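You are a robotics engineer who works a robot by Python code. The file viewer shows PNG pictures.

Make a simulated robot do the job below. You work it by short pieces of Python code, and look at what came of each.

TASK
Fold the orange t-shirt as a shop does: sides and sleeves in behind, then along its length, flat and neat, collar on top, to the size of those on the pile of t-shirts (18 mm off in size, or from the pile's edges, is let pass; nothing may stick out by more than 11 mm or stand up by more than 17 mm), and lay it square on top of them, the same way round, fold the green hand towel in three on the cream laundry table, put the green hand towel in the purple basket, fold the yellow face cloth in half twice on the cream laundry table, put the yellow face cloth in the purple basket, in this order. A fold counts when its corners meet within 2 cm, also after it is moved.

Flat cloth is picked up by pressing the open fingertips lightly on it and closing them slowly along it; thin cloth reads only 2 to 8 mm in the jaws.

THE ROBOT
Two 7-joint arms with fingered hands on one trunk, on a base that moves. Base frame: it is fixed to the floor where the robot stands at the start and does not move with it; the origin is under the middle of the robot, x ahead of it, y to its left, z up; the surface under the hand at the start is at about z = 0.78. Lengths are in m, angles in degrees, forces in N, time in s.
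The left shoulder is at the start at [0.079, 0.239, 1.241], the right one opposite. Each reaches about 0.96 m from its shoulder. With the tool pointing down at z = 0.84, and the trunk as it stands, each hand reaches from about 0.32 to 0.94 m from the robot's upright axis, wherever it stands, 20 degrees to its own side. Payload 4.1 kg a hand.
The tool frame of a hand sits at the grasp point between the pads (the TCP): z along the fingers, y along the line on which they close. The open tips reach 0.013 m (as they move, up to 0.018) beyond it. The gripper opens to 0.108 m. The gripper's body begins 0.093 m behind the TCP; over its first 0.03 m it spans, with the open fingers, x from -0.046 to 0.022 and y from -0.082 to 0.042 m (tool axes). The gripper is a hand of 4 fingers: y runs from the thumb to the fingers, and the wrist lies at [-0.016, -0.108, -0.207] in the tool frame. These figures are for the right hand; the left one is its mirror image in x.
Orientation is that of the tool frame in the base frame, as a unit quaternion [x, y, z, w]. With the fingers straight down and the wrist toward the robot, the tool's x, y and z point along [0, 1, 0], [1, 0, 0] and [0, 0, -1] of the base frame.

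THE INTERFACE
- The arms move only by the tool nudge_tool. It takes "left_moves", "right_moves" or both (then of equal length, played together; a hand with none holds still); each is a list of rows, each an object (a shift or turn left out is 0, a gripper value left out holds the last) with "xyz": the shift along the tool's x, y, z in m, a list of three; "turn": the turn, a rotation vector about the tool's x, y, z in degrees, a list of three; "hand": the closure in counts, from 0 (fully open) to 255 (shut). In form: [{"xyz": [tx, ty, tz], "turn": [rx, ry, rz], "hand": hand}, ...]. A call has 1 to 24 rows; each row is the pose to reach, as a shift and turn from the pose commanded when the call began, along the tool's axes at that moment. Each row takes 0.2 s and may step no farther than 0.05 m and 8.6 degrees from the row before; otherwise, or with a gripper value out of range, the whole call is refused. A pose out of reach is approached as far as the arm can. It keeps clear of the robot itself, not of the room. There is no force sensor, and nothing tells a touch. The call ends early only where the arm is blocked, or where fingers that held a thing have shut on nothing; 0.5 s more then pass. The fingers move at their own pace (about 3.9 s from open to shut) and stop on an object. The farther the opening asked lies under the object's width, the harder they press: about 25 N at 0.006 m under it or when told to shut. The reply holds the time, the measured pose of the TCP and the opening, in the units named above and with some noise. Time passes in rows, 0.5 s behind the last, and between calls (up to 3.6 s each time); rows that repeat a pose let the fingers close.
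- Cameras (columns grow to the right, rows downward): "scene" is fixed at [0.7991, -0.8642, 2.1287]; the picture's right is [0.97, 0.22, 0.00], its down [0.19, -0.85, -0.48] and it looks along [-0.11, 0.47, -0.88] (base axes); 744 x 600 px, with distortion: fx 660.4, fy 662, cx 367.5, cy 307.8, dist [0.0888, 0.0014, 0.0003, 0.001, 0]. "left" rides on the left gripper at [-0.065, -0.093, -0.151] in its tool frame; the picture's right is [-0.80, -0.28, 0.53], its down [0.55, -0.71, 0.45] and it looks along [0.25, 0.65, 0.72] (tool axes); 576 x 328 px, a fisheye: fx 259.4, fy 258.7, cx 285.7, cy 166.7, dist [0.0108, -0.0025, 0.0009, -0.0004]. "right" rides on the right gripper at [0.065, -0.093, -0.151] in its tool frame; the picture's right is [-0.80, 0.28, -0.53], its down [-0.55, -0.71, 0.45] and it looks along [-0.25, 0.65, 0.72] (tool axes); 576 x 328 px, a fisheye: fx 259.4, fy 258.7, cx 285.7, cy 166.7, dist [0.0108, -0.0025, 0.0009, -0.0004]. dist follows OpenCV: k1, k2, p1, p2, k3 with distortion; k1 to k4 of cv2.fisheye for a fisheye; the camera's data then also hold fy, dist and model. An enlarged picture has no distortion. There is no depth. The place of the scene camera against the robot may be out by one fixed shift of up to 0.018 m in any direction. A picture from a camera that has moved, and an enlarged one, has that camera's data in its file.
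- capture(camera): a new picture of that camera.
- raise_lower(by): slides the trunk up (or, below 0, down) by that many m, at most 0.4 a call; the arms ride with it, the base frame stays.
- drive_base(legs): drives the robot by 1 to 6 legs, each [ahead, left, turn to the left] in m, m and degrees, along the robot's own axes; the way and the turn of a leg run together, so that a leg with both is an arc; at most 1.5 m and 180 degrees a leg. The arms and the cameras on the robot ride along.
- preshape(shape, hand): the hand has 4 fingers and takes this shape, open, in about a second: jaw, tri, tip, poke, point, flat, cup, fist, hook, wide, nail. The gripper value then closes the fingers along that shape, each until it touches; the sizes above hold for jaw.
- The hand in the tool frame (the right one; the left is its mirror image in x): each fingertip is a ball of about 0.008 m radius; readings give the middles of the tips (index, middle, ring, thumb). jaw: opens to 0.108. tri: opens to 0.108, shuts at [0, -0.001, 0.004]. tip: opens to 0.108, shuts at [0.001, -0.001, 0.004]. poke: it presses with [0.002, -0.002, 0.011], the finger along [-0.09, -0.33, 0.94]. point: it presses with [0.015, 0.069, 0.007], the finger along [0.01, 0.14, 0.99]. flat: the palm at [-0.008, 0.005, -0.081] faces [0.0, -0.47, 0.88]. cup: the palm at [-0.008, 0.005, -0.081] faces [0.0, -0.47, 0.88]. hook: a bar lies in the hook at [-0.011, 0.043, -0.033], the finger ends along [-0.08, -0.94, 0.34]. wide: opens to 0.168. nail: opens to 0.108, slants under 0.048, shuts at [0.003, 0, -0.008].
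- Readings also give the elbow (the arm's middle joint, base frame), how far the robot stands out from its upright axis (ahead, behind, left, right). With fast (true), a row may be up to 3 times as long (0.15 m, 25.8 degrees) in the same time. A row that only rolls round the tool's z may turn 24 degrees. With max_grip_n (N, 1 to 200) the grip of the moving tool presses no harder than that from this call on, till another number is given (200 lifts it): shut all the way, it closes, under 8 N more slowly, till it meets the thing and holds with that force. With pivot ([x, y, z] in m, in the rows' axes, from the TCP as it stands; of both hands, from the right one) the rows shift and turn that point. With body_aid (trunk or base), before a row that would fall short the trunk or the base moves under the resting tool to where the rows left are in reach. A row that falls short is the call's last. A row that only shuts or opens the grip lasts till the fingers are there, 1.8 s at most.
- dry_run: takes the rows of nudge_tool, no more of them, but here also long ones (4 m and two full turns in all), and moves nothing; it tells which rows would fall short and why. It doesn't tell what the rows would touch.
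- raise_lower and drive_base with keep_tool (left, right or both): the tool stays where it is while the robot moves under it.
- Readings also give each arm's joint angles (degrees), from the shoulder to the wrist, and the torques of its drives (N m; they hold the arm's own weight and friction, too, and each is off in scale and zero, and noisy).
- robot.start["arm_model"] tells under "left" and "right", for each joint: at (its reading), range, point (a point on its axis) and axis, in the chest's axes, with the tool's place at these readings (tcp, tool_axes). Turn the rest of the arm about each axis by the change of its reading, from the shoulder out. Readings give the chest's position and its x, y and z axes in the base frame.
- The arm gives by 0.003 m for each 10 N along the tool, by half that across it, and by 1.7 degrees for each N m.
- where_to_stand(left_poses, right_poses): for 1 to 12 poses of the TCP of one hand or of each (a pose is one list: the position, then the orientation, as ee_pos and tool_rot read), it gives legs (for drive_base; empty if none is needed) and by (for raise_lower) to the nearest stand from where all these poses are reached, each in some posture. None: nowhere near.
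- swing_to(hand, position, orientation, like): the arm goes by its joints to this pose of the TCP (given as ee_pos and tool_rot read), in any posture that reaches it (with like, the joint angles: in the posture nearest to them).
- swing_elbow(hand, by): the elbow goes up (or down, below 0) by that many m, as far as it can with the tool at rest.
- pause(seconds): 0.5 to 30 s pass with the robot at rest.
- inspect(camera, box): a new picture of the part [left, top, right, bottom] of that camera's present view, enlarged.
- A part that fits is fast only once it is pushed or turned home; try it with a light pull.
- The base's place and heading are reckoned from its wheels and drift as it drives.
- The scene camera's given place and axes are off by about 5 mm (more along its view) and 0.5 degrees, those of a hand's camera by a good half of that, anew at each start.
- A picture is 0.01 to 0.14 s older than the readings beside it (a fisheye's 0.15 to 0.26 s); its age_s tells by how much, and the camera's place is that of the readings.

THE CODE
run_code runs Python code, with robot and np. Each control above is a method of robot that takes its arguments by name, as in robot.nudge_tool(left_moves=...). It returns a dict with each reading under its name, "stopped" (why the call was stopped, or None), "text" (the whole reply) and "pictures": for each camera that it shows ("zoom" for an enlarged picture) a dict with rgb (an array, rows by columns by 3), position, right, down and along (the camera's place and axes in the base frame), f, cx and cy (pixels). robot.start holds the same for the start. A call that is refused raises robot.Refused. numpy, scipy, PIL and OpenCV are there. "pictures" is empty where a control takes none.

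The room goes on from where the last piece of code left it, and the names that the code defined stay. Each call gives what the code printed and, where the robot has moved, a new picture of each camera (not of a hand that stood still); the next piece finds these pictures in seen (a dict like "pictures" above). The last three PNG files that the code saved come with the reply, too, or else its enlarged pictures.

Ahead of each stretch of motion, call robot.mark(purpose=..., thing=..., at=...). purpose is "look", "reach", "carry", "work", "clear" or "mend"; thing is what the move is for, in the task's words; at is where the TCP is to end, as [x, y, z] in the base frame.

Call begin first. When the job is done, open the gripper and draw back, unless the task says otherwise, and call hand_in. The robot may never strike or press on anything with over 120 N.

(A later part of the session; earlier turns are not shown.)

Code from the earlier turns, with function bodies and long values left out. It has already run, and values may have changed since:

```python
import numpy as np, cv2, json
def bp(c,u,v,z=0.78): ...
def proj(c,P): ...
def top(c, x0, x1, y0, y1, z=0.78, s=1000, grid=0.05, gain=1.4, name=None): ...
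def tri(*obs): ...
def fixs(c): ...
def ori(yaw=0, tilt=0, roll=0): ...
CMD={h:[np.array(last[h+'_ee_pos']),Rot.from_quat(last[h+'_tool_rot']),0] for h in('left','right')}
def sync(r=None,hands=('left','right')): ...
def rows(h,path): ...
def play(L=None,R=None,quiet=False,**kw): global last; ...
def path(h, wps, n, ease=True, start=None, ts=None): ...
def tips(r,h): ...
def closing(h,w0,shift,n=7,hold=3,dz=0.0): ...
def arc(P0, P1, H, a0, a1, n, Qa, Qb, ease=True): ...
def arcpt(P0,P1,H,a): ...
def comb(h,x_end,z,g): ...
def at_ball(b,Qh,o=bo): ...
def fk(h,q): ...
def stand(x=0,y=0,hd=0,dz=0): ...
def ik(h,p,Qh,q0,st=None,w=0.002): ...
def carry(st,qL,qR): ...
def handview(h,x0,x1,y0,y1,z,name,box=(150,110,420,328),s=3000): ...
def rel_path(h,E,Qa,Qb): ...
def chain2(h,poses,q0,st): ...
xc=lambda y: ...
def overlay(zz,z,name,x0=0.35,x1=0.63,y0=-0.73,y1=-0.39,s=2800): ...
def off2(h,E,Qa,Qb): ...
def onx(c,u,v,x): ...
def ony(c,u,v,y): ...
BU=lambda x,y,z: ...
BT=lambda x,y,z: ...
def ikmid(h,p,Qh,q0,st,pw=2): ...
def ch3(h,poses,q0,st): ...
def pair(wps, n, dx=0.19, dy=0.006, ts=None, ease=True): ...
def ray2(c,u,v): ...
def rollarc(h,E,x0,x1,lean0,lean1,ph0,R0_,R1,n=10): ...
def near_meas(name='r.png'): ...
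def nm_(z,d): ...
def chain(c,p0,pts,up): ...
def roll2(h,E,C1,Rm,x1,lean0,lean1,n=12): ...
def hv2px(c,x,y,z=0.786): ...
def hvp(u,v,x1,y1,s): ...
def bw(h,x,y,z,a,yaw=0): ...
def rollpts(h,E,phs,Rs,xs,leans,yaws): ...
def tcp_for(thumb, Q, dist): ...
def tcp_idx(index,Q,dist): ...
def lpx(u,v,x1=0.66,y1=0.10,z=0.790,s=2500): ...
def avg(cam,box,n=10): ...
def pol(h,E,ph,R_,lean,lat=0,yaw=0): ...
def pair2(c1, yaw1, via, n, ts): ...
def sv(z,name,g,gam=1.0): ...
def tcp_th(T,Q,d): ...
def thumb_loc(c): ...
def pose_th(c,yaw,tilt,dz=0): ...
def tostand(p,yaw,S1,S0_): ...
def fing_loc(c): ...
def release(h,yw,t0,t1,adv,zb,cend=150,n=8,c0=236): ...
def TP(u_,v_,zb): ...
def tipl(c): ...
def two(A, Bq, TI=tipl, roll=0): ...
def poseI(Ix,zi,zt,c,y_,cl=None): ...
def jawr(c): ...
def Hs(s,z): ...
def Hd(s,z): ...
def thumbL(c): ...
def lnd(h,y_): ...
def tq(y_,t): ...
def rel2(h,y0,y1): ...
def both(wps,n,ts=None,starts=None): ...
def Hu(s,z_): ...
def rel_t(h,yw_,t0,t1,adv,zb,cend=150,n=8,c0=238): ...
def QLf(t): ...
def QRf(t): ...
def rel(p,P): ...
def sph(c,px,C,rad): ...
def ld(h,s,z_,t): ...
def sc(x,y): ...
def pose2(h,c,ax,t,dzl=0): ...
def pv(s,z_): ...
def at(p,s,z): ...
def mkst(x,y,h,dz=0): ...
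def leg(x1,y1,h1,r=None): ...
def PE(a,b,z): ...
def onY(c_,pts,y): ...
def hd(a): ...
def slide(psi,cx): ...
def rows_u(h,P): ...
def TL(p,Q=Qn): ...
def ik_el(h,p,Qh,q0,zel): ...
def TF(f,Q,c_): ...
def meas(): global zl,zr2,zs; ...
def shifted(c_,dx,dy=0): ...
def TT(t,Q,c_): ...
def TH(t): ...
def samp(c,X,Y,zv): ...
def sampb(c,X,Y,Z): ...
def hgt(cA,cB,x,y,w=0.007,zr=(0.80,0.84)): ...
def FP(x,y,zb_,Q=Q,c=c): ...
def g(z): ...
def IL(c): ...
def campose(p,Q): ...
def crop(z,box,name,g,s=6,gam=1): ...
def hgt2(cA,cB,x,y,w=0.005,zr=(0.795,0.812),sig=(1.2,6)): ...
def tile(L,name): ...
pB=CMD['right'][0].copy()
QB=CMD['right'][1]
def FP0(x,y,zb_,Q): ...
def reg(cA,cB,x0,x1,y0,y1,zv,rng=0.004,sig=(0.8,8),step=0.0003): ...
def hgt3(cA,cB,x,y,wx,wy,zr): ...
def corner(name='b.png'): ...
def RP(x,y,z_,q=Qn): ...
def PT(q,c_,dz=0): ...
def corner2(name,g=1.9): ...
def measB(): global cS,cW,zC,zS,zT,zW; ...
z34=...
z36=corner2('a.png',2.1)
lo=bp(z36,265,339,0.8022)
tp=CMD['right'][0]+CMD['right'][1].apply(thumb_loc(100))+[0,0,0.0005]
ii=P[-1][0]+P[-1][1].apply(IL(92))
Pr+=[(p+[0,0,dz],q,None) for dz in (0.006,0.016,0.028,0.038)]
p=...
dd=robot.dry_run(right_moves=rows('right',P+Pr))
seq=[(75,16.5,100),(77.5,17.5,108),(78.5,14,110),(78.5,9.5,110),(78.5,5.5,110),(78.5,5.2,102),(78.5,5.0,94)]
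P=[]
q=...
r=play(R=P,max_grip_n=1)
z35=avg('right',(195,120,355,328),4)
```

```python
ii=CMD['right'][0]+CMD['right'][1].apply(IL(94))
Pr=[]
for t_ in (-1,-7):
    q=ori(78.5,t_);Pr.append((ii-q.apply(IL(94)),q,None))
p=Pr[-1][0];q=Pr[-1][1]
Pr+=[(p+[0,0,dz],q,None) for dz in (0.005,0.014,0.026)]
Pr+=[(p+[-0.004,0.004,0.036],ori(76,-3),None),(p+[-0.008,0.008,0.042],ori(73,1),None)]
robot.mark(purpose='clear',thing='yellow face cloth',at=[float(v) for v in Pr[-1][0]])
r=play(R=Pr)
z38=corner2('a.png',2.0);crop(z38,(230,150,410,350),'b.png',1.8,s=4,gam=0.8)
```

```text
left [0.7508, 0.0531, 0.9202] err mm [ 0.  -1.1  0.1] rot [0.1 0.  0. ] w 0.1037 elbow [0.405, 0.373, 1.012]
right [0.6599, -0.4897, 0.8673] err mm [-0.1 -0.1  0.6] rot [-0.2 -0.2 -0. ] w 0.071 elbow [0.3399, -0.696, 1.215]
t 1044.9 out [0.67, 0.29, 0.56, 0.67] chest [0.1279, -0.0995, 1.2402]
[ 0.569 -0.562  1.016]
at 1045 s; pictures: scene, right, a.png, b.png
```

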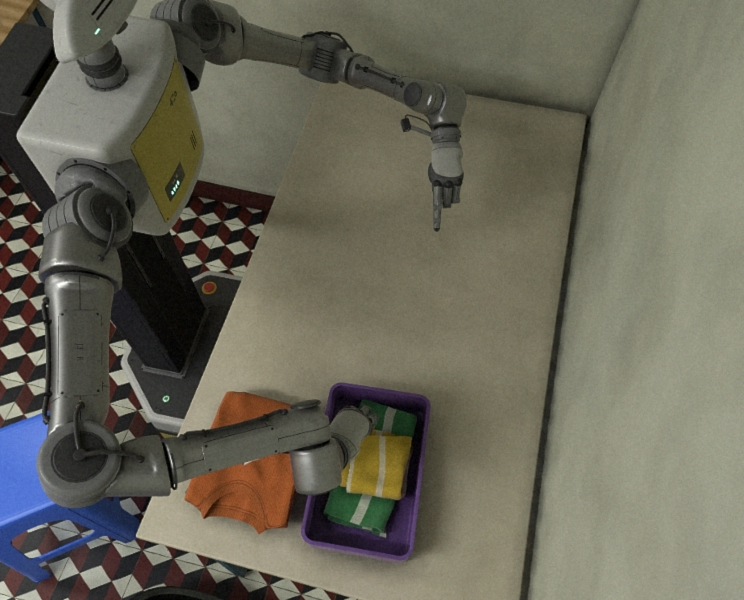

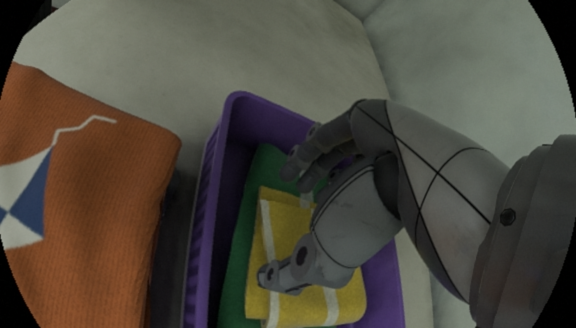

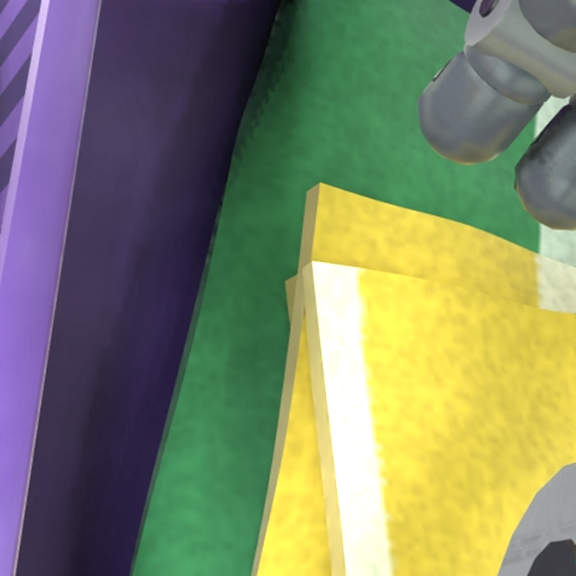

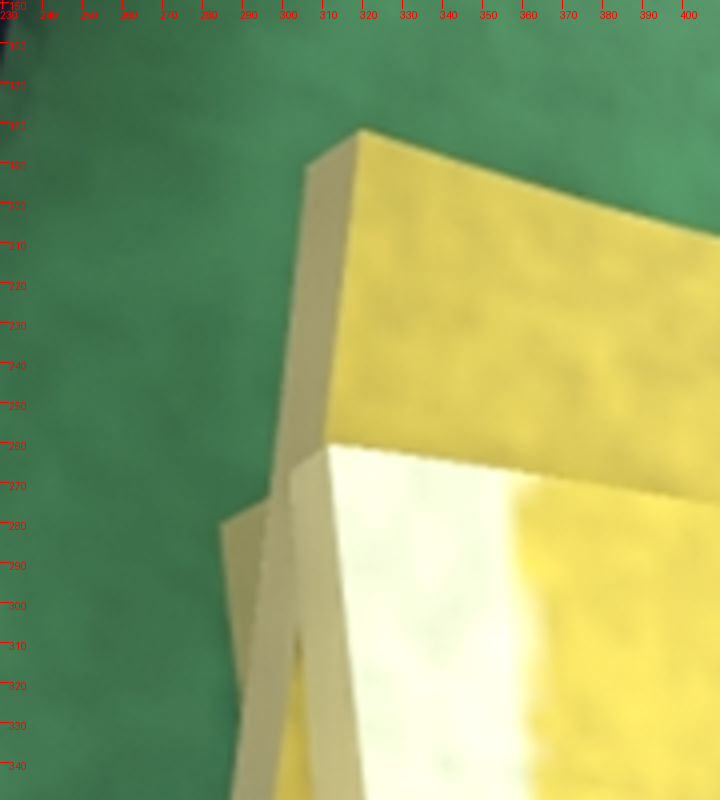

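```python
lo=bp(z38,284,280,0.8022);print(np.round(lo,4))
for dz in (-0.0015,0,0.0015):
    a_=bp(z38,319.5,181.5,0.8183+dz);b_=bp(z38,311.5,260,0.8244+dz)
    print(dz,'t2',np.round(1000*(a_-lo),1),'b2',np.round(1000*(b_-lo),1),'t2-b2',np.round(1000*(a_-b_),1))
sv(avg('scene',(315,395,435,545),6),'a.png',1.5)
```

```text
[ 0.6667 -0.4505  0.8022]
-0.0015 t2 [-1.9 12.4 14.6] b2 [-5.  -6.  20.7] t2-b2 [ 3.  18.4 -6.1]
0 t2 [-2.6 11.5 16.1] b2 [-5.7 -6.8 22.2] t2-b2 [ 3.  18.3 -6.1]
0.0015 t2 [-3.3 10.5 17.6] b2 [-6.4 -7.6 23.7] t2-b2 [ 3.  18.2 -6.1]
at 1045 s; pictures: a.png
```

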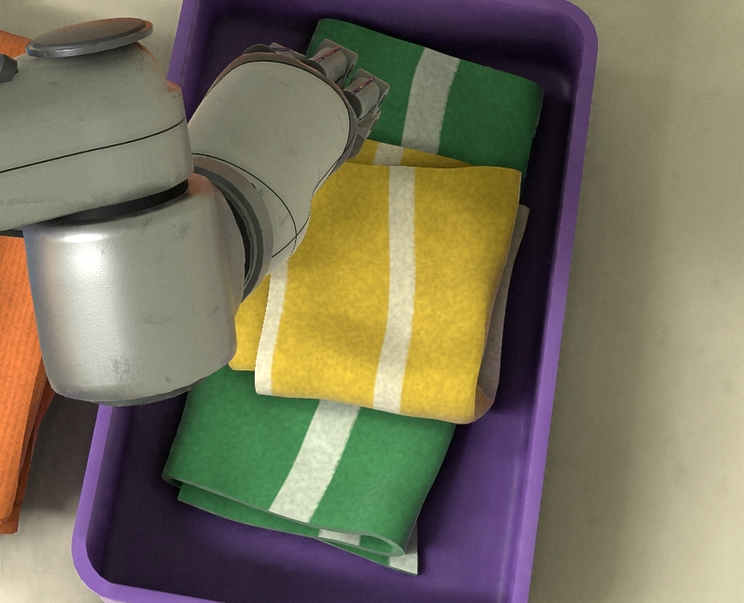

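```python
z39=avg('right',(215,232,311,328),8);sv(z39,'b.png',1.7)
zs9=avg('scene',(335,440,415,505),10);cs9=shifted(fixs(zs9),-0.0068,0.0008)
top(cs9,0.63,0.74,-0.60,-0.48,z=0.822,s=6000,grid=0.02,gain=1.5,name='a.png')
top(z39,0.63,0.74,-0.60,-0.48,z=0.822,s=6000,grid=0.02,gain=1.7,name='c.png')
```

```text
at 1045 s; pictures: b.png, a.png, c.png
```

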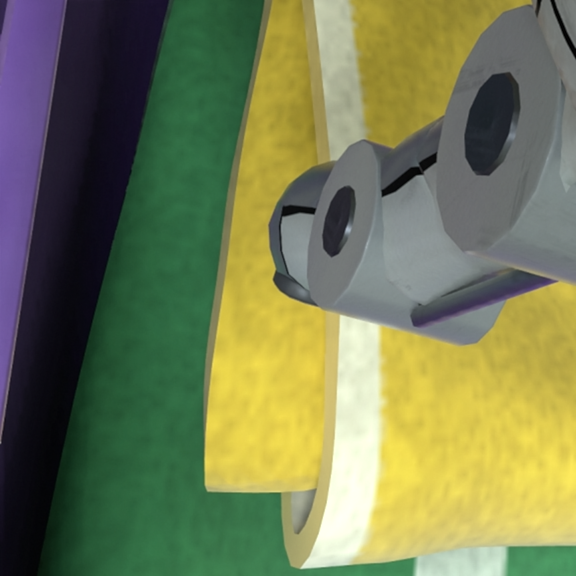

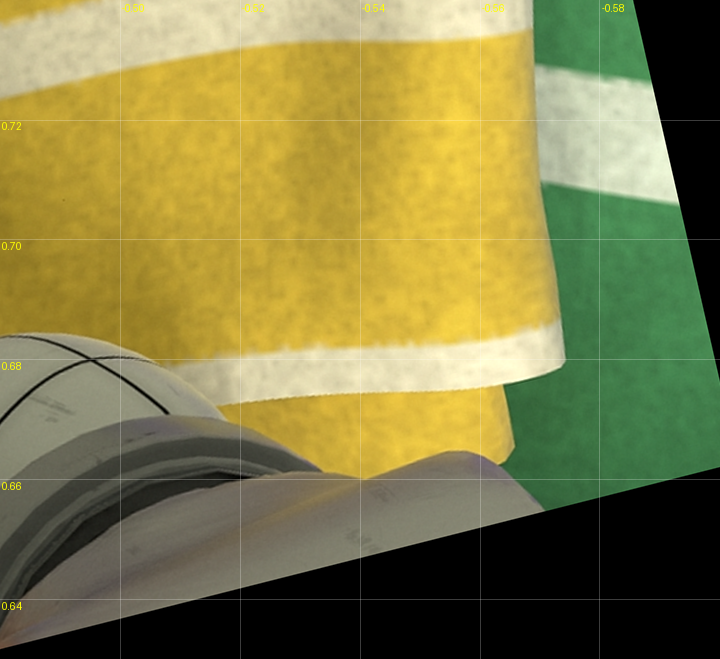

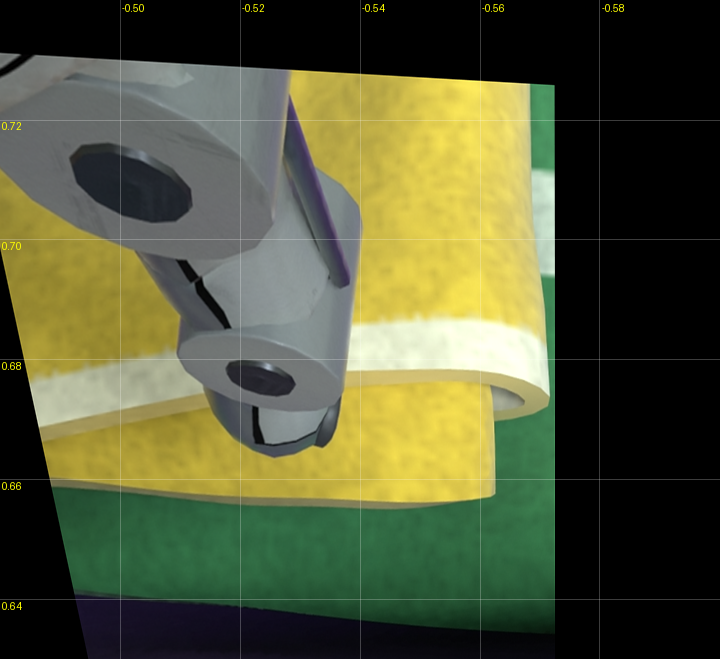

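```python
def IP(x,y,zb_,q,c_):return np.array([x,y,zb_+0.008])-q.apply(IL(c_))
q0=ori(93,-12)
W=[(IP(0.664,-0.459,0.85,ori(88,-9),66),ori(88,-9),66),(IP(0.664,-0.461,0.834,q0,58),q0,58)]
P1=path('right',W,6)
P2=[(IP(x_,-0.461,z_,q0,58),q0,None) for x_,z_ in ((0.664,0.826),(0.665,0.819),(0.6665,0.812),(0.6665,0.8075))]
for t_,c_ in ((-8,58),(-4,66),(-1,66),(0.8,66)):
    q=ori(93,t_);P2.append((IP(0.6665,-0.461,0.8072,q,c_),q,c_))
for p,q,c_ in P1+P2:
    c_=c_ or 58
    print(np.round(p,3),round(c_),'i',np.round(p+q.apply(IL(c_)),4),'m',np.round(p+q.apply(IL(c_)-[0.019,0,0]),4),'t',np.round(p+q.apply(thumb_loc(c_)),4))
dd=robot.dry_run(right_moves=rows('right',P1+P2));print(dd['text'][:100])
if 'every row' in dd['text']:
    robot.mark(purpose='work',thing='yellow face cloth',at=[float(v) for v in P2[-1][0]])
    r=play(R=P1+P2,max_grip_n=1);print(np.round(tips(r,'right'),4))
    z40=corner2('a.png',2.0)
    z35=avg('right',(175,110,375,328),4);sv(z35,'b.png',1.9)
    print(robot.dry_run(right_moves=[{'xyz':[0,0,0]}])['text'])
```

```text
[ 0.662 -0.494  0.868] 89 i [ 0.6641 -0.4502  0.8633] m [ 0.6825 -0.4549  0.8633] t [ 0.6557 -0.5361  0.8661]
[ 0.665 -0.498  0.869] 82 i [ 0.6645 -0.4539  0.8623] m [ 0.6832 -0.4573  0.8624] t [ 0.6616 -0.5429  0.8691]
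[ 0.669 -0.503  0.869] 74 i [ 0.6645 -0.4571  0.8602] m [ 0.6834 -0.4591  0.8603] t [ 0.6685 -0.549   0.8721]
[ 0.672 -0.506  0.869] 65 i [ 0.664  -0.4592  0.8577] m [ 0.683  -0.4597  0.8577] t [ 0.6752 -0.5531  0.8746]
[ 0.674 -0.507  0.863] 61 i [ 0.6641 -0.4605  0.85  ] m [ 0.6831 -0.4601  0.85  ] t [ 0.68   -0.555   0.8699]
[ 0.675 -0.508  0.856] 58 i [ 0.664 -0.461  0.842] m [ 0.683 -0.46   0.842] t [ 0.6832 -0.5557  0.8641]
[ 0.675 -0.508  0.848] 58 i [ 0.664 -0.461  0.834] m [ 0.683 -0.46   0.834] t [ 0.6832 -0.5557  0.8561]
[ 0.676 -0.508  0.841] 58 i [ 0.665 -0.461  0.827] m [ 0.684 -0.46   0.827] t [ 0.6842 -0.5557  0.8491]
[ 0.678 -0.508  0.834] 58 i [ 0.6665 -0.461   0.82  ] m [ 0.6855 -0.46    0.82  ] t [ 0.6857 -0.5557  0.8421]
[ 0.678 -0.508  0.83 ] 58 i [ 0.6665 -0.461   0.8155] m [ 0.6855 -0.46    0.8155] t [ 0.6857 -0.5557  0.8376]
[ 0.678 -0.508  0.826] 58 i [ 0.6665 -0.461   0.8152] m [ 0.6855 -0.46    0.8152] t [ 0.6857 -0.557   0.8306]
[ 0.678 -0.507  0.822] 66 i [ 0.6665 -0.461   0.8152] m [ 0.6855 -0.46    0.8152] t [ 0.6854 -0.5546  0.8236]
[ 0.678 -0.508  0.82 ] 66 i [ 0.6665 -0.461   0.8152] m [ 0.6855 -0.46    0.8152] t [ 0.6854 -0.5549  0.8186]
[ 0.678 -0.508  0.819] 66 i [ 0.6665 -0.461   0.8152] m [ 0.6855 -0.46    0.8152] t [ 0.6854 -0.555   0.8156]
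every row is in reach
right fingertips at the last pose, as now bent (base frame): [[0.667, -0.468, 
left [0.7507, 0.0532, 0.9203] err mm [-0.1 -1.   0.2] rot [ 0.1 -0.1  0.1] w 0.1037 elbow [0.404, 0.372, 1.013]
right [0.6782, -0.5081, 0.8202] err mm [ 0.2 -0.3  1.7] rot [ 0.2 -0.  -0. ] w 0.0829 elbow [0.386, -0.667, 1.166]
t 1048.2 out [0.67, 0.29, 0.56, 0.64] chest [0.1279, -0.0992, 1.2413]
[[ 0.6681 -0.4617  0.8167]
 [ 0.6848 -0.4606  0.8171]
 [ 0.7034 -0.4586  0.8217]
 [ 0.6863 -0.5551  0.8164]]
[ 0.618 -0.608  0.969]
every row is in reach
right fingertips at the last pose, as now bent (base frame): [[0.667, -0.462, 0.815], [0.685, -0.461, 0.815], [0.703, -0.459, 0.819], [0.685, -0.556, 0.815]]
at 1048 s; pictures: scene, right, a.png, b.png
```

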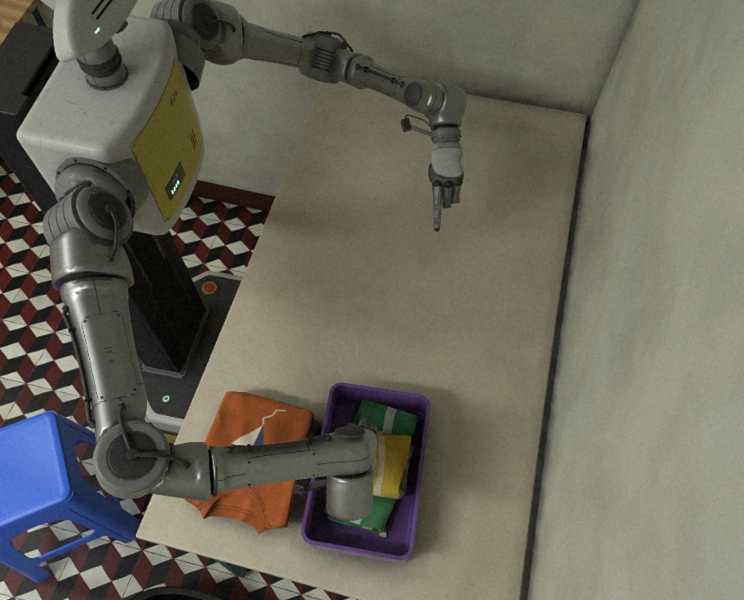

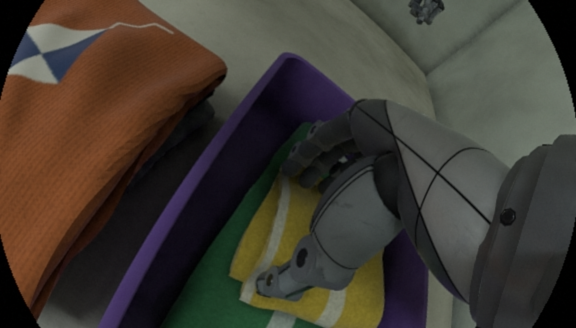

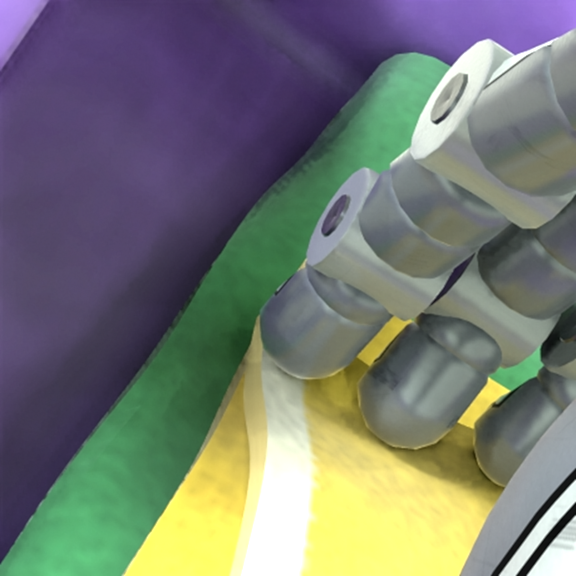

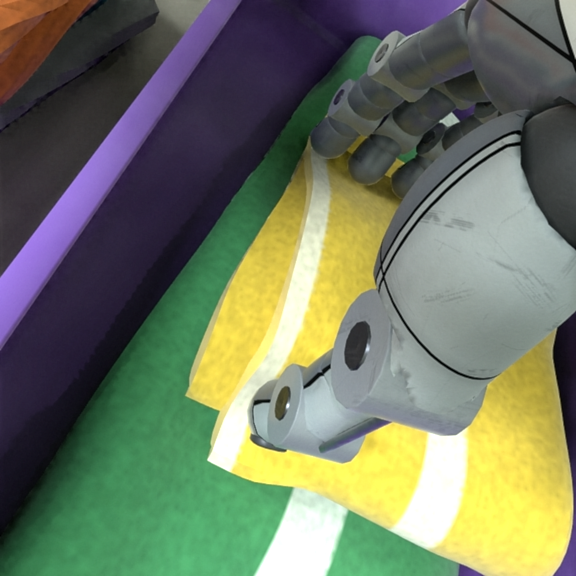

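```python
q=ori(93,2.6);P=[(IP(0.6665,-0.461,0.8072,q,66),q,None)]
tt=P[0][0]+q.apply(thumb_loc(66));print(tt)
for t_ in (7,12,16):
    q=ori(93,t_);P.append((tt-q.apply(thumb_loc(66)),q,None))
robot.mark(purpose='work',thing='yellow face cloth',at=[float(v) for v in P[-1][0]])
r=play(R=P,quiet=True)
p=P[-1][0]
Pr=[(p+[0,0,dz],q,None) for dz in (0.006,0.015,0.026)]
Pr+=path('right',[(np.array([0.667,-0.495,0.866]),ori(78,5),None),(np.array([0.66,-0.4897,0.8667]),ori(73,1),None)],4,start=[Pr[-1][0],q,66])
robot.mark(purpose='clear',thing='yellow face cloth',at=[float(v) for v in Pr[-1][0]])
r=play(R=Pr)
z41=corner2('a.png',2.0);crop(z41,(230,150,410,350),'b.png',1.8,s=4,gam=0.8)
z39b=avg('right',(215,232,311,328),6);sv(z39b,'c.png',1.7)
```

```text
[ 0.6854 -0.5549  0.8126]
clock: 1050.6
left_ee_pos: [0.7509, 0.0531, 0.9202]
left_tool_rot: [0.969, 0.13, 0.025, 0.206]
left_grip_width: 0.1037
left_shape: point
left_fingertips: [[-0.015, 0.067, 0.0], [0.0096, -0.0084, -0.0588], [0.0274, -0.0106, -0.0681], [-0.0107, 0.0347, -0.0289]]
left_joint angles: [29.6, 42.8, -22.8, 103.6, 91.7, -60.6, -41.5]
left_joint torques: [19.49, 11.12, 7.42, 4.3, 0.05, 0.91, -0.01]
left_elbow: [0.404, 0.372, 1.013]
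right_ee_pos: [0.6782, -0.5102, 0.8511]
right_tool_rot: [-0.025, 0.99, 0.139, -0.005]
right_grip_width: 0.081
right_shape: jaw
right_fingertips: [[0.0088, 0.0472, 0.0044], [-0.0091, 0.047, 0.004], [-0.0285, 0.0483, -0.0001], [-0.0057, -0.0465, 0.0036]]
right_joint angles: [39.4, 69.1, -49.1, 75.9, 134.5, -75.1, -95.5]
right_joint torques: [22.36, 18.45, 11.7, 0.83, 0.64, -0.5, 0.1]
right_elbow: [0.384, -0.665, 1.156]
right joints allow a turn about the tool's z of: [60.0, -110.0]
trunk travel left (down, up): [-0.748, 0.192]
robot x, y, heading: [0.1208, -0.0939, -0.5]
stands out: [0.67, 0.29, 0.56, 0.64]
chest position: [0.1284, -0.0995, 1.2414]
chest axes: [[1.0, -0.0024, -0.0038], [0.0024, 1.0, 0.0007], [0.0038, -0.0007, 1.0]]
stopped in row 3 (right hand): the held thing left the tool; the commanded pose is now the measured one
STOPPED stopped in row 3 (right hand): the held thing left the tool; the commanded pose is now the measured one
left [0.7509, 0.0531, 0.9202] err mm [ 0.1 -1.1  0.1] rot [0.1 0.  0. ] w 0.1037 elbow [0.404, 0.372, 1.013]
right [0.6782, -0.5102, 0.8511] err mm [ 18.2 -20.5 -15.6] rot [15.  -1.7 19.8] w 0.081 elbow [0.384, -0.665, 1.156]
t 1050.6 out [0.67, 0.29, 0.56, 0.64] chest [0.1284, -0.0995, 1.2414]
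[ 0.62  -0.646  0.97 ]
at 1051 s; pictures: scene, right, a.png, b.png, c.png
```

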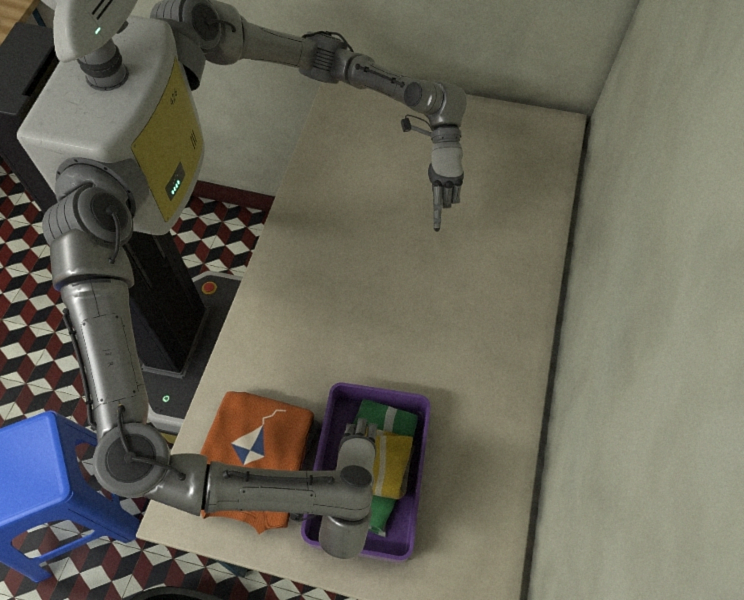

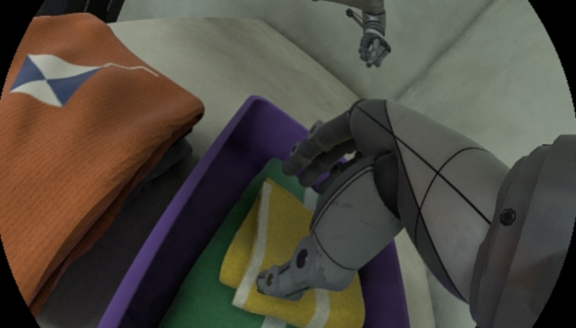

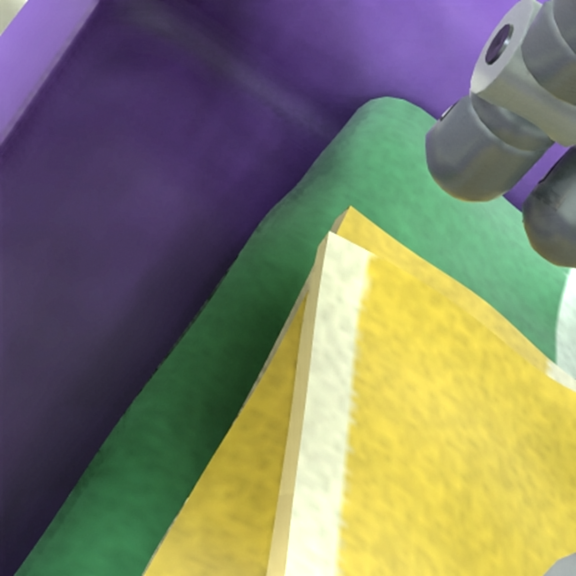

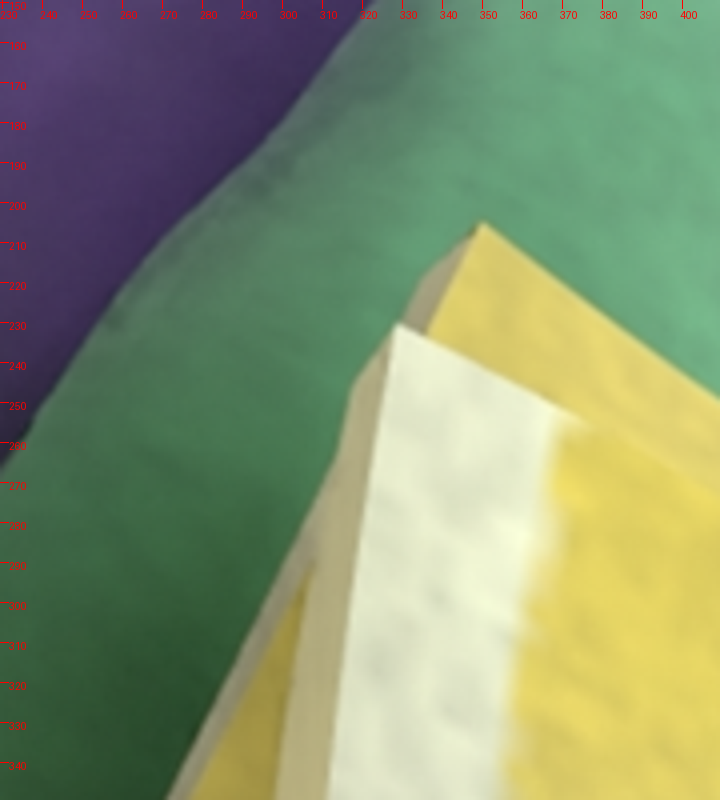

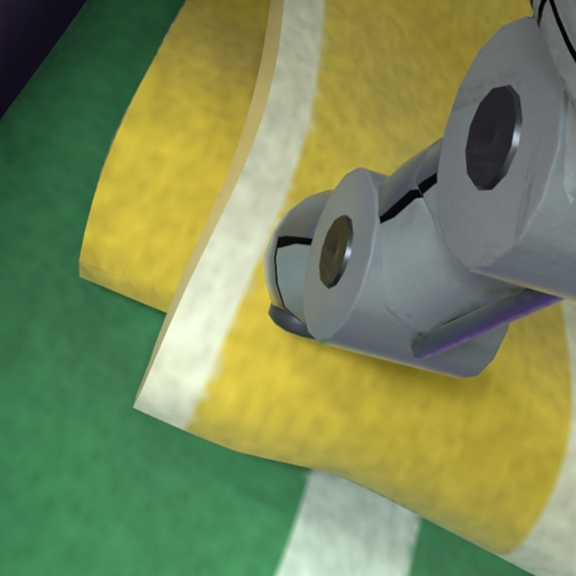

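```python
sync(r); print(CMD['right'])
CMD['right'][2]=66
a_=bp(z41,349.5,204.5,0.8183);b_=bp(z41,328.5,230,0.8244);print(np.round(a_,4),np.round(b_,4),np.round(1000*(a_-b_),1))
Pr=path('right',[(np.array([0.672,-0.502,0.866]),ori(85,10),55),(np.array([0.66,-0.48,0.868]),ori(70,2),40)],5)
robot.mark(purpose='clear',thing='yellow face cloth',at=[float(v) for v in Pr[-1][0]])
for p,q,c_ in Pr:print(np.round(p+q.apply(IL(c_)),3),np.round(p+q.apply(thumb_loc(c_)),3),np.round(p+q.apply([0,0.075,-0.03]),3))
r=play(R=Pr,max_grip_n=14)
z42=corner2('a.png',2.0);crop(z42,(230,150,410,350),'b.png',1.8,s=4,gam=0.8)
```

```text
[array([ 0.6782, -0.5102,  0.8511]), Rotation.from_matrix(array([[-0.9987, -0.0481, -0.0168],
                            [-0.0509,  0.9601,  0.275 ],
                            [ 0.0029,  0.2755, -0.9613]])), 66]
[ 0.6662 -0.4342  0.8183] [ 0.6626 -0.452   0.8244] [ 3.6 17.8 -6.1]
[ 0.667 -0.46   0.866] [ 0.681 -0.554  0.845] [ 0.676 -0.442  0.906]
[ 0.667 -0.452  0.871] [ 0.674 -0.551  0.855] [ 0.678 -0.434  0.909]
[ 0.668 -0.443  0.869] [ 0.664 -0.545  0.859] [ 0.681 -0.425  0.906]
[ 0.669 -0.434  0.868] [ 0.654 -0.538  0.862] [ 0.684 -0.417  0.903]
[ 0.67  -0.427  0.866] [ 0.647 -0.532  0.864] [ 0.685 -0.411  0.901]
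left [0.751, 0.0531, 0.9201] err mm [ 0.1  0.  -0.1] rot [0. 0. 0.] w 0.1037 elbow [0.405, 0.372, 1.013]
right [0.6598, -0.4801, 0.8678] err mm [-0.2 -0.1 -0.2] rot [-0.3 -0.1 -0. ] w 0.0922 elbow [0.339, -0.696, 1.22]
t 1052.1 out [0.67, 0.29, 0.56, 0.67] chest [0.1282, -0.0994, 1.2414]
[ 0.565 -0.55   1.015]
at 1052 s; pictures: scene, right, a.png, b.png
```

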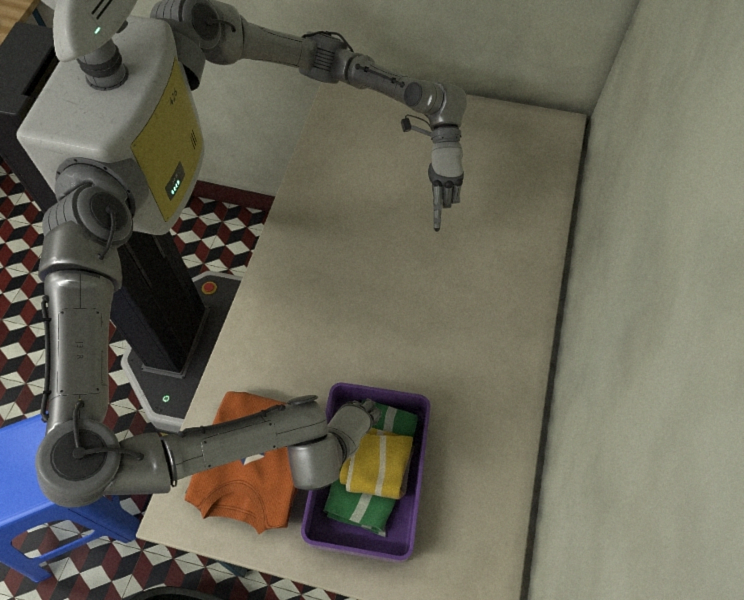

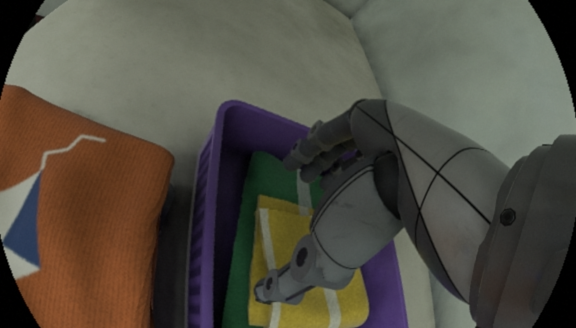

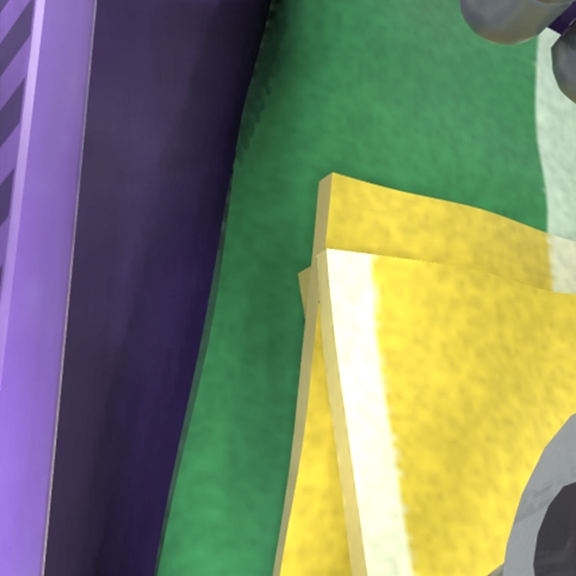

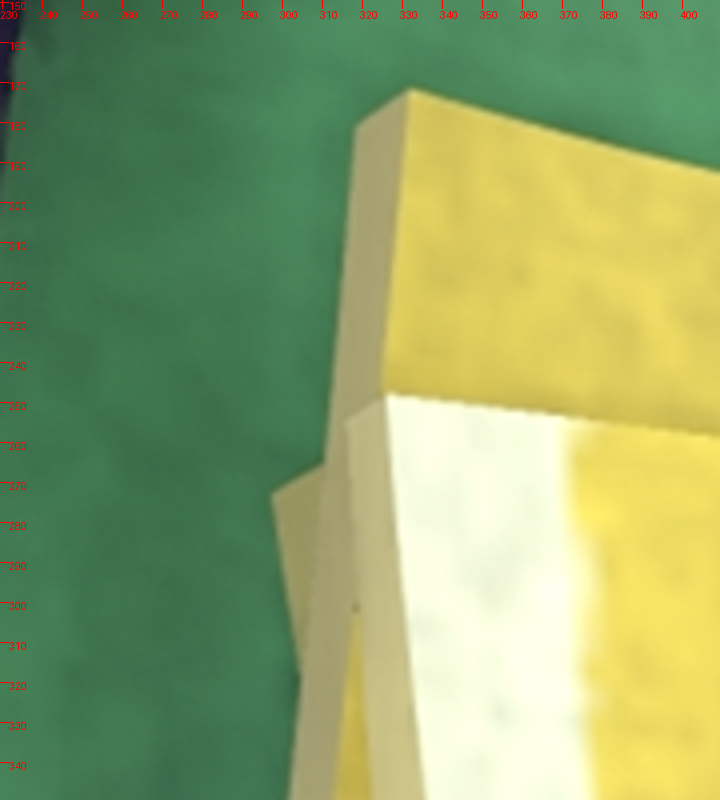

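```python
W=[((0.672,-0.45,0.905),ori(74,-8),25),((0.70,-0.375,0.935),ori(82,-30),10),(pB,QB,0)]
P=path('right',W,12)
dd=robot.dry_run(right_moves=rows('right',P));print(dd['text'][:100])
print(min((p+q.apply(IL(c_)))[2] for p,q,c_ in P if (p+q.apply(IL(c_)))[1]<-0.33))
if 'every row' in dd['text']:
    robot.mark(purpose='clear',thing='yellow face cloth',at=[float(v) for v in pB])
    r=play(R=P);measB()
```

```text
every row is in reach
right fingertips at the last pose, as now bent (base frame): [[0.719, -0.25, 0
0.8749563879861777
left [0.751, 0.0545, 0.9198] err mm [ 0.1  1.4 -0.4] rot [-0.1  0.   0.1] w 0.1037 elbow [0.404, 0.373, 1.011]
right [0.7274, -0.275, 0.9142] err mm [-0.6  0.  -0.8] rot [0.  0.1 0.3] w 0.1056 elbow [0.577, -0.451, 1.2099]
t 1055.5 out [0.67, 0.29, 0.56, 0.42] chest [0.1293, -0.0976, 1.2395]
at 1055 s; pictures: scene, right, c.png, a.png, b.png
```

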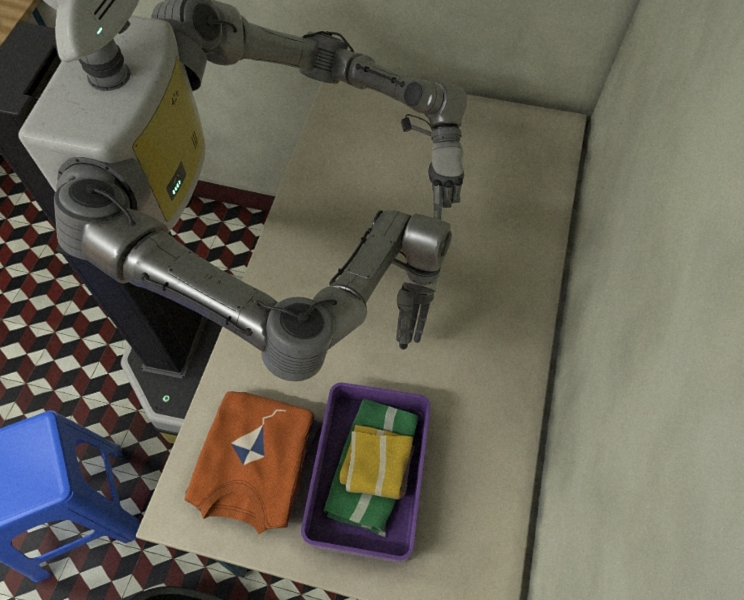

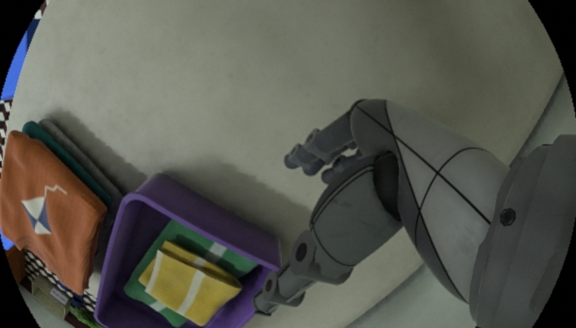

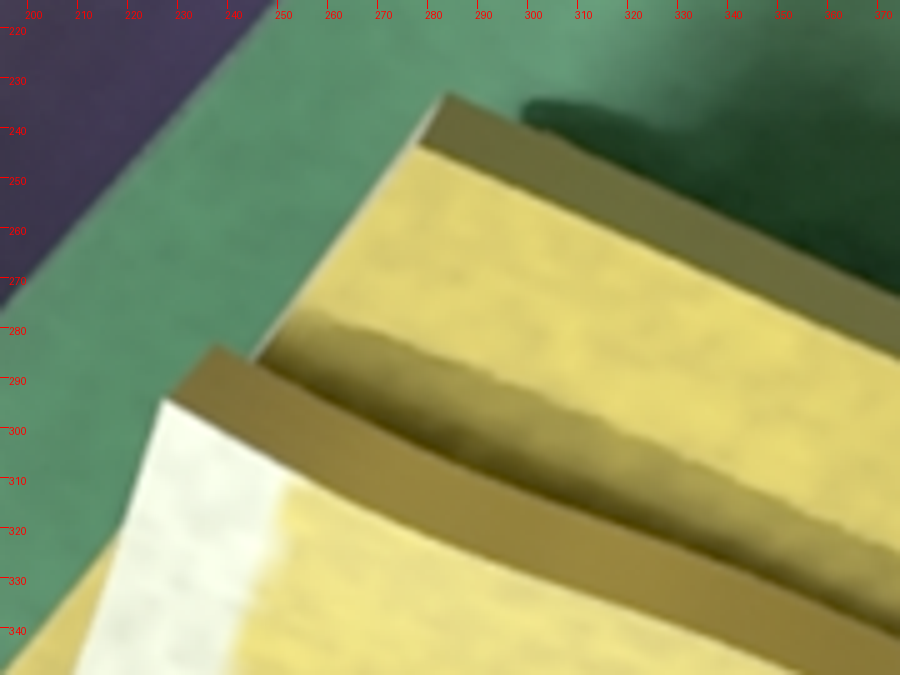

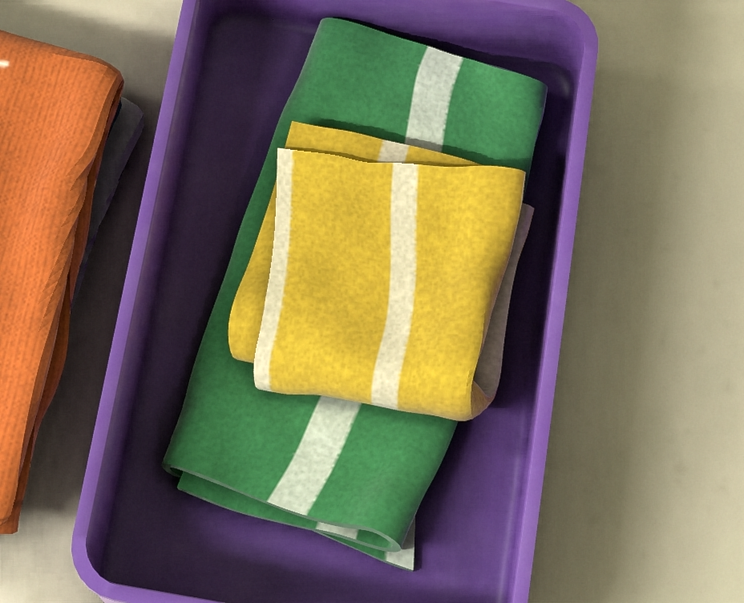

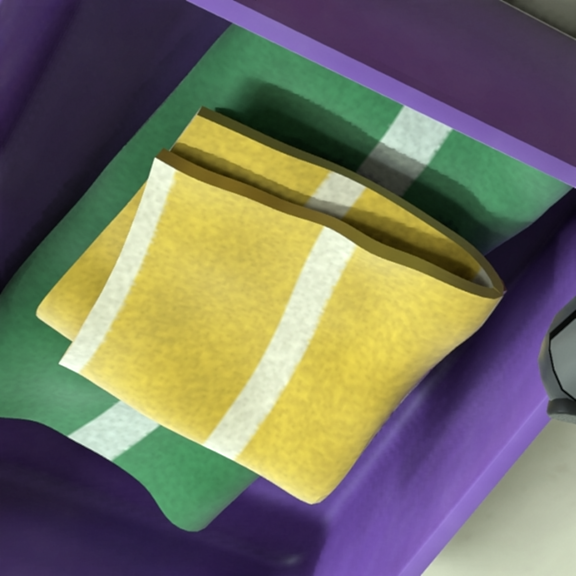

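```python
obs={'t2top':((z42,332,171.5),(zC,278,243.5)),'t2bot':((z42,318.3,181),(zC,284,232.8)),'b2top':((z42,326,247.5),(zC,227,293.7)),'b2bot':((z42,315.3,255.5),(zC,237.5,283))}
R_={k:tri(*v) for k,v in obs.items()}
for k,v in R_.items():print(k,np.round(v[0],4),np.round(v[1],4))
sh=tri((z42,305,262),(zC,298.5,236));
print('scene chk',tri((cW,291,121),(zC,278,243.5)),tri((cW,278,148),(zC,227,293.7)))
b2m=(R_['b2top'][0]+R_['b2bot'][0])/2;t2m=(R_['t2top'][0]+R_['t2bot'][0])/2
print('t2-b2',np.round(1000*(t2m-b2m),1),np.round(1000*np.linalg.norm(t2m-b2m),1))
for zl in (0.800,0.801,0.802,0.803,0.804):
    lo=bp(z42,297,273,zl);lm=lo+[0,0,0.0022]
    print(zl,np.round(lo,4),np.round(proj(zC,[lo]),1),'b2',np.round(1000*(b2m-lm),1),np.round(1000*np.linalg.norm(b2m-lm),1),'t2',np.round(1000*np.linalg.norm(t2m-lm),1))
```

```text
t2top [ 0.6652 -0.4382  0.819 ] [0.001 0.001]
t2bot [ 0.6649 -0.4382  0.8146] [0.001 0.001]
b2top [ 0.6615 -0.4551  0.8246] [0.0011 0.0011]
b2bot [ 0.6621 -0.4548  0.8202] [0.001 0.001]
scene chk (array([ 0.664 , -0.4375,  0.8192]), array([0.0003, 0.0003])) (array([ 0.6608, -0.4544,  0.8246]), array([0.0003, 0.0003]))
t2-b2 [ 3.2 16.7 -5.6] 17.9
0.8 [ 0.6698 -0.4491  0.8   ] [[305.5 237.4]] b2 [-8.  -5.9 20.2] 22.5 t2 18.8
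0.801 [ 0.6693 -0.4496  0.801 ] [[301.8 240. ]] b2 [-7.5 -5.4 19.2] 21.3 t2 18.2
0.802 [ 0.6688 -0.45    0.802 ] [[298.  242.6]] b2 [-7.  -4.9 18.2] 20.2 t2 17.7
0.803 [ 0.6684 -0.4505  0.803 ] [[294.3 245.1]] b2 [-6.6 -4.4 17.2] 19.0 t2 17.2
0.804 [ 0.6679 -0.451   0.804 ] [[290.5 247.7]] b2 [-6.1 -4.  16.2] 17.8 t2 16.8
at 1055 s; pictures: none, as the robot has not moved
```

```python
pF=np.array([0.685,-0.212,0.903]);QF=ori(89,-61)
c_=campose(pF,QF);print(np.round(c_['position'],3),proj(c_,[[0.668,-0.45,0.803]]))
P=path('right',[(pF,QF,None)],5)
dd=robot.dry_run(right_moves=rows('right',P));print(dd['text'][:100])
if 'every row' in dd['text']:
    robot.mark(purpose='clear',thing='yellow face cloth',at=[float(v) for v in pF])
    r=play(R=P)
    r=robot.preshape(shape='jaw',hand='left');last=r;print(r['left_shape'],r['left_grip_width'],r['right_grip_width'])
    z=robot.capture(camera='right')['pictures']['right'];u,v=proj(z,[[0.666,-0.447,0.812]])[0];print(u,v,z['position'])
    zF=avg('right',(u-40,v-48,u+56,v+48),20);sv(zF,'b.png',1.7);crop(zF,(200,235,350,355),'c.png',1.7,gam=0.65,s=6)
```

```text
Traceback (most recent call last):
  File "code541", line 2, in <module>
    c_=campose(pF,QF);print(np.round(c_['position'],3),proj(c_,[[0.668,-0.45,0.803]]))
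                                                       ~~~~^^^^^^^^^^^^^^^^^^^^^^^^^^
  File "code2", line 19, in proj
    fy=c.get('fy',c['f'])
                  ~^^^^^
KeyError: 'f'
at 1055 s; pictures: none, as the robot has not moved
```

```python
z=robot.capture(camera='right')['pictures']['right']
pF=np.array([0.685,-0.212,0.903]);QF=ori(89,-61)
c_=campose(pF,QF);print(np.round(c_['position'],3),proj(c_,[[0.668,-0.45,0.803]]))
P=path('right',[(pF,QF,None)],5)
dd=robot.dry_run(right_moves=rows('right',P));print(dd['text'][:100])
if 'every row' in dd['text']:
    robot.mark(purpose='clear',thing='yellow face cloth',at=[float(v) for v in pF])
    r=play(R=P)
    r=robot.preshape(shape='jaw',hand='left');last=r;print(r['left_shape'],r['left_grip_width'],r['right_grip_width'])
    z=robot.capture(camera='right')['pictures']['right'];u,v=proj(z,[[0.666,-0.447,0.812]])[0];print(u,v,z['position'])
    zF=avg('right',(u-40,v-48,u+56,v+48),20);sv(zF,'b.png',1.7);crop(zF,(200,235,350,355),'c.png',1.7,gam=0.65,s=6)
```

```text
[ 0.622 -0.124  1.058] [[182.4623 276.151 ]]
every row is in reach
right fingertips at the last pose, as now bent (base frame): [[0.676, -0.189, 
left [0.751, 0.0546, 0.9198] err mm [ 0.1  1.5 -0.4] rot [-0.1  0.   0.1] w 0.1037 elbow [0.404, 0.373, 1.011]
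right [0.6839, -0.2121, 0.9017] err mm [-1.1 -0.1 -1.3] rot [ 0.1 -0.1  0.2] w 0.1056 elbow [0.588, -0.398, 1.192]
t 1056.9 out [0.67, 0.29, 0.56, 0.36] chest [0.1292, -0.0971, 1.2395]
jaw 0.1002 0.1056
179.38148133576277 279.2826694499676 [ 0.6202 -0.1252  1.0565]
at 1058 s; pictures: scene, right, b.png, c.png
```

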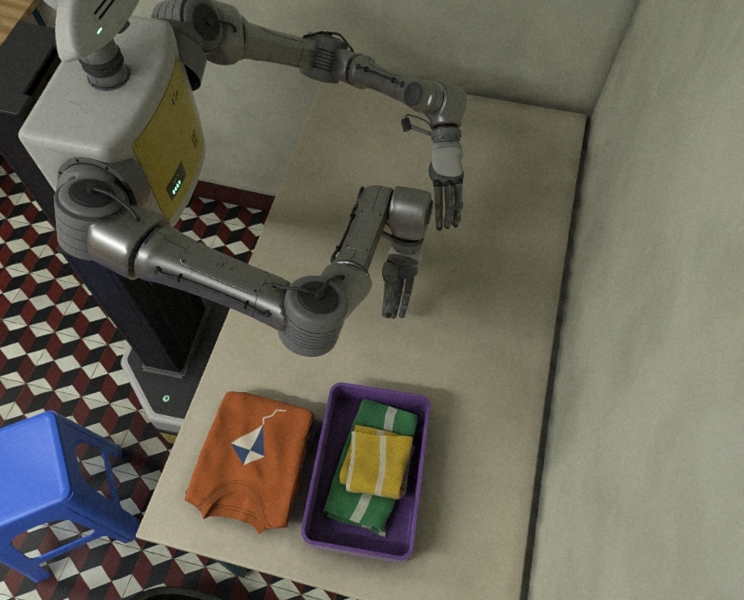

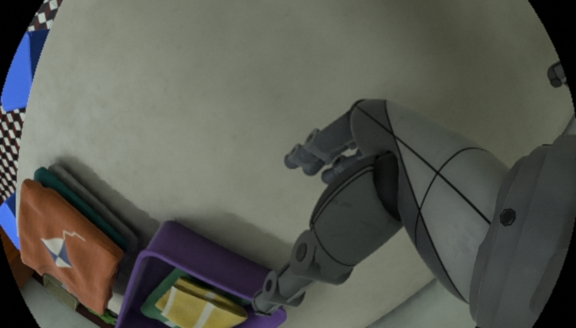

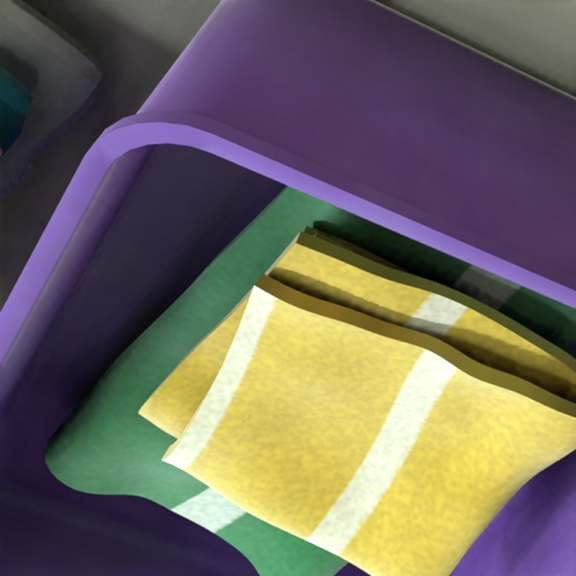

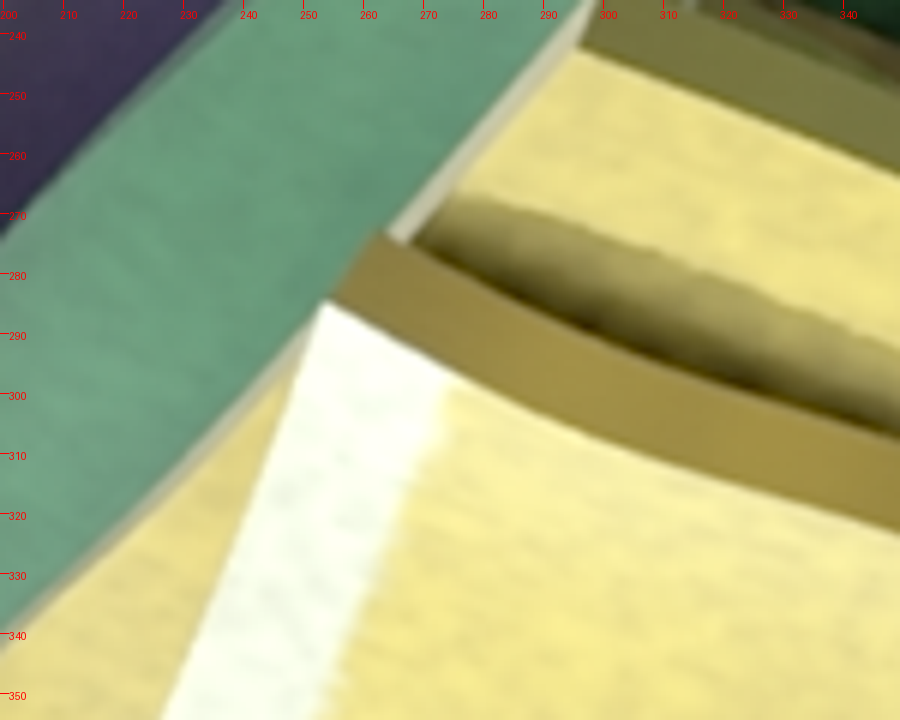

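```python
crop(zF,(285,210,385,270),'c.png',2.6,gam=0.6,s=9)
```

```text
at 1058 s; pictures: c.png
```

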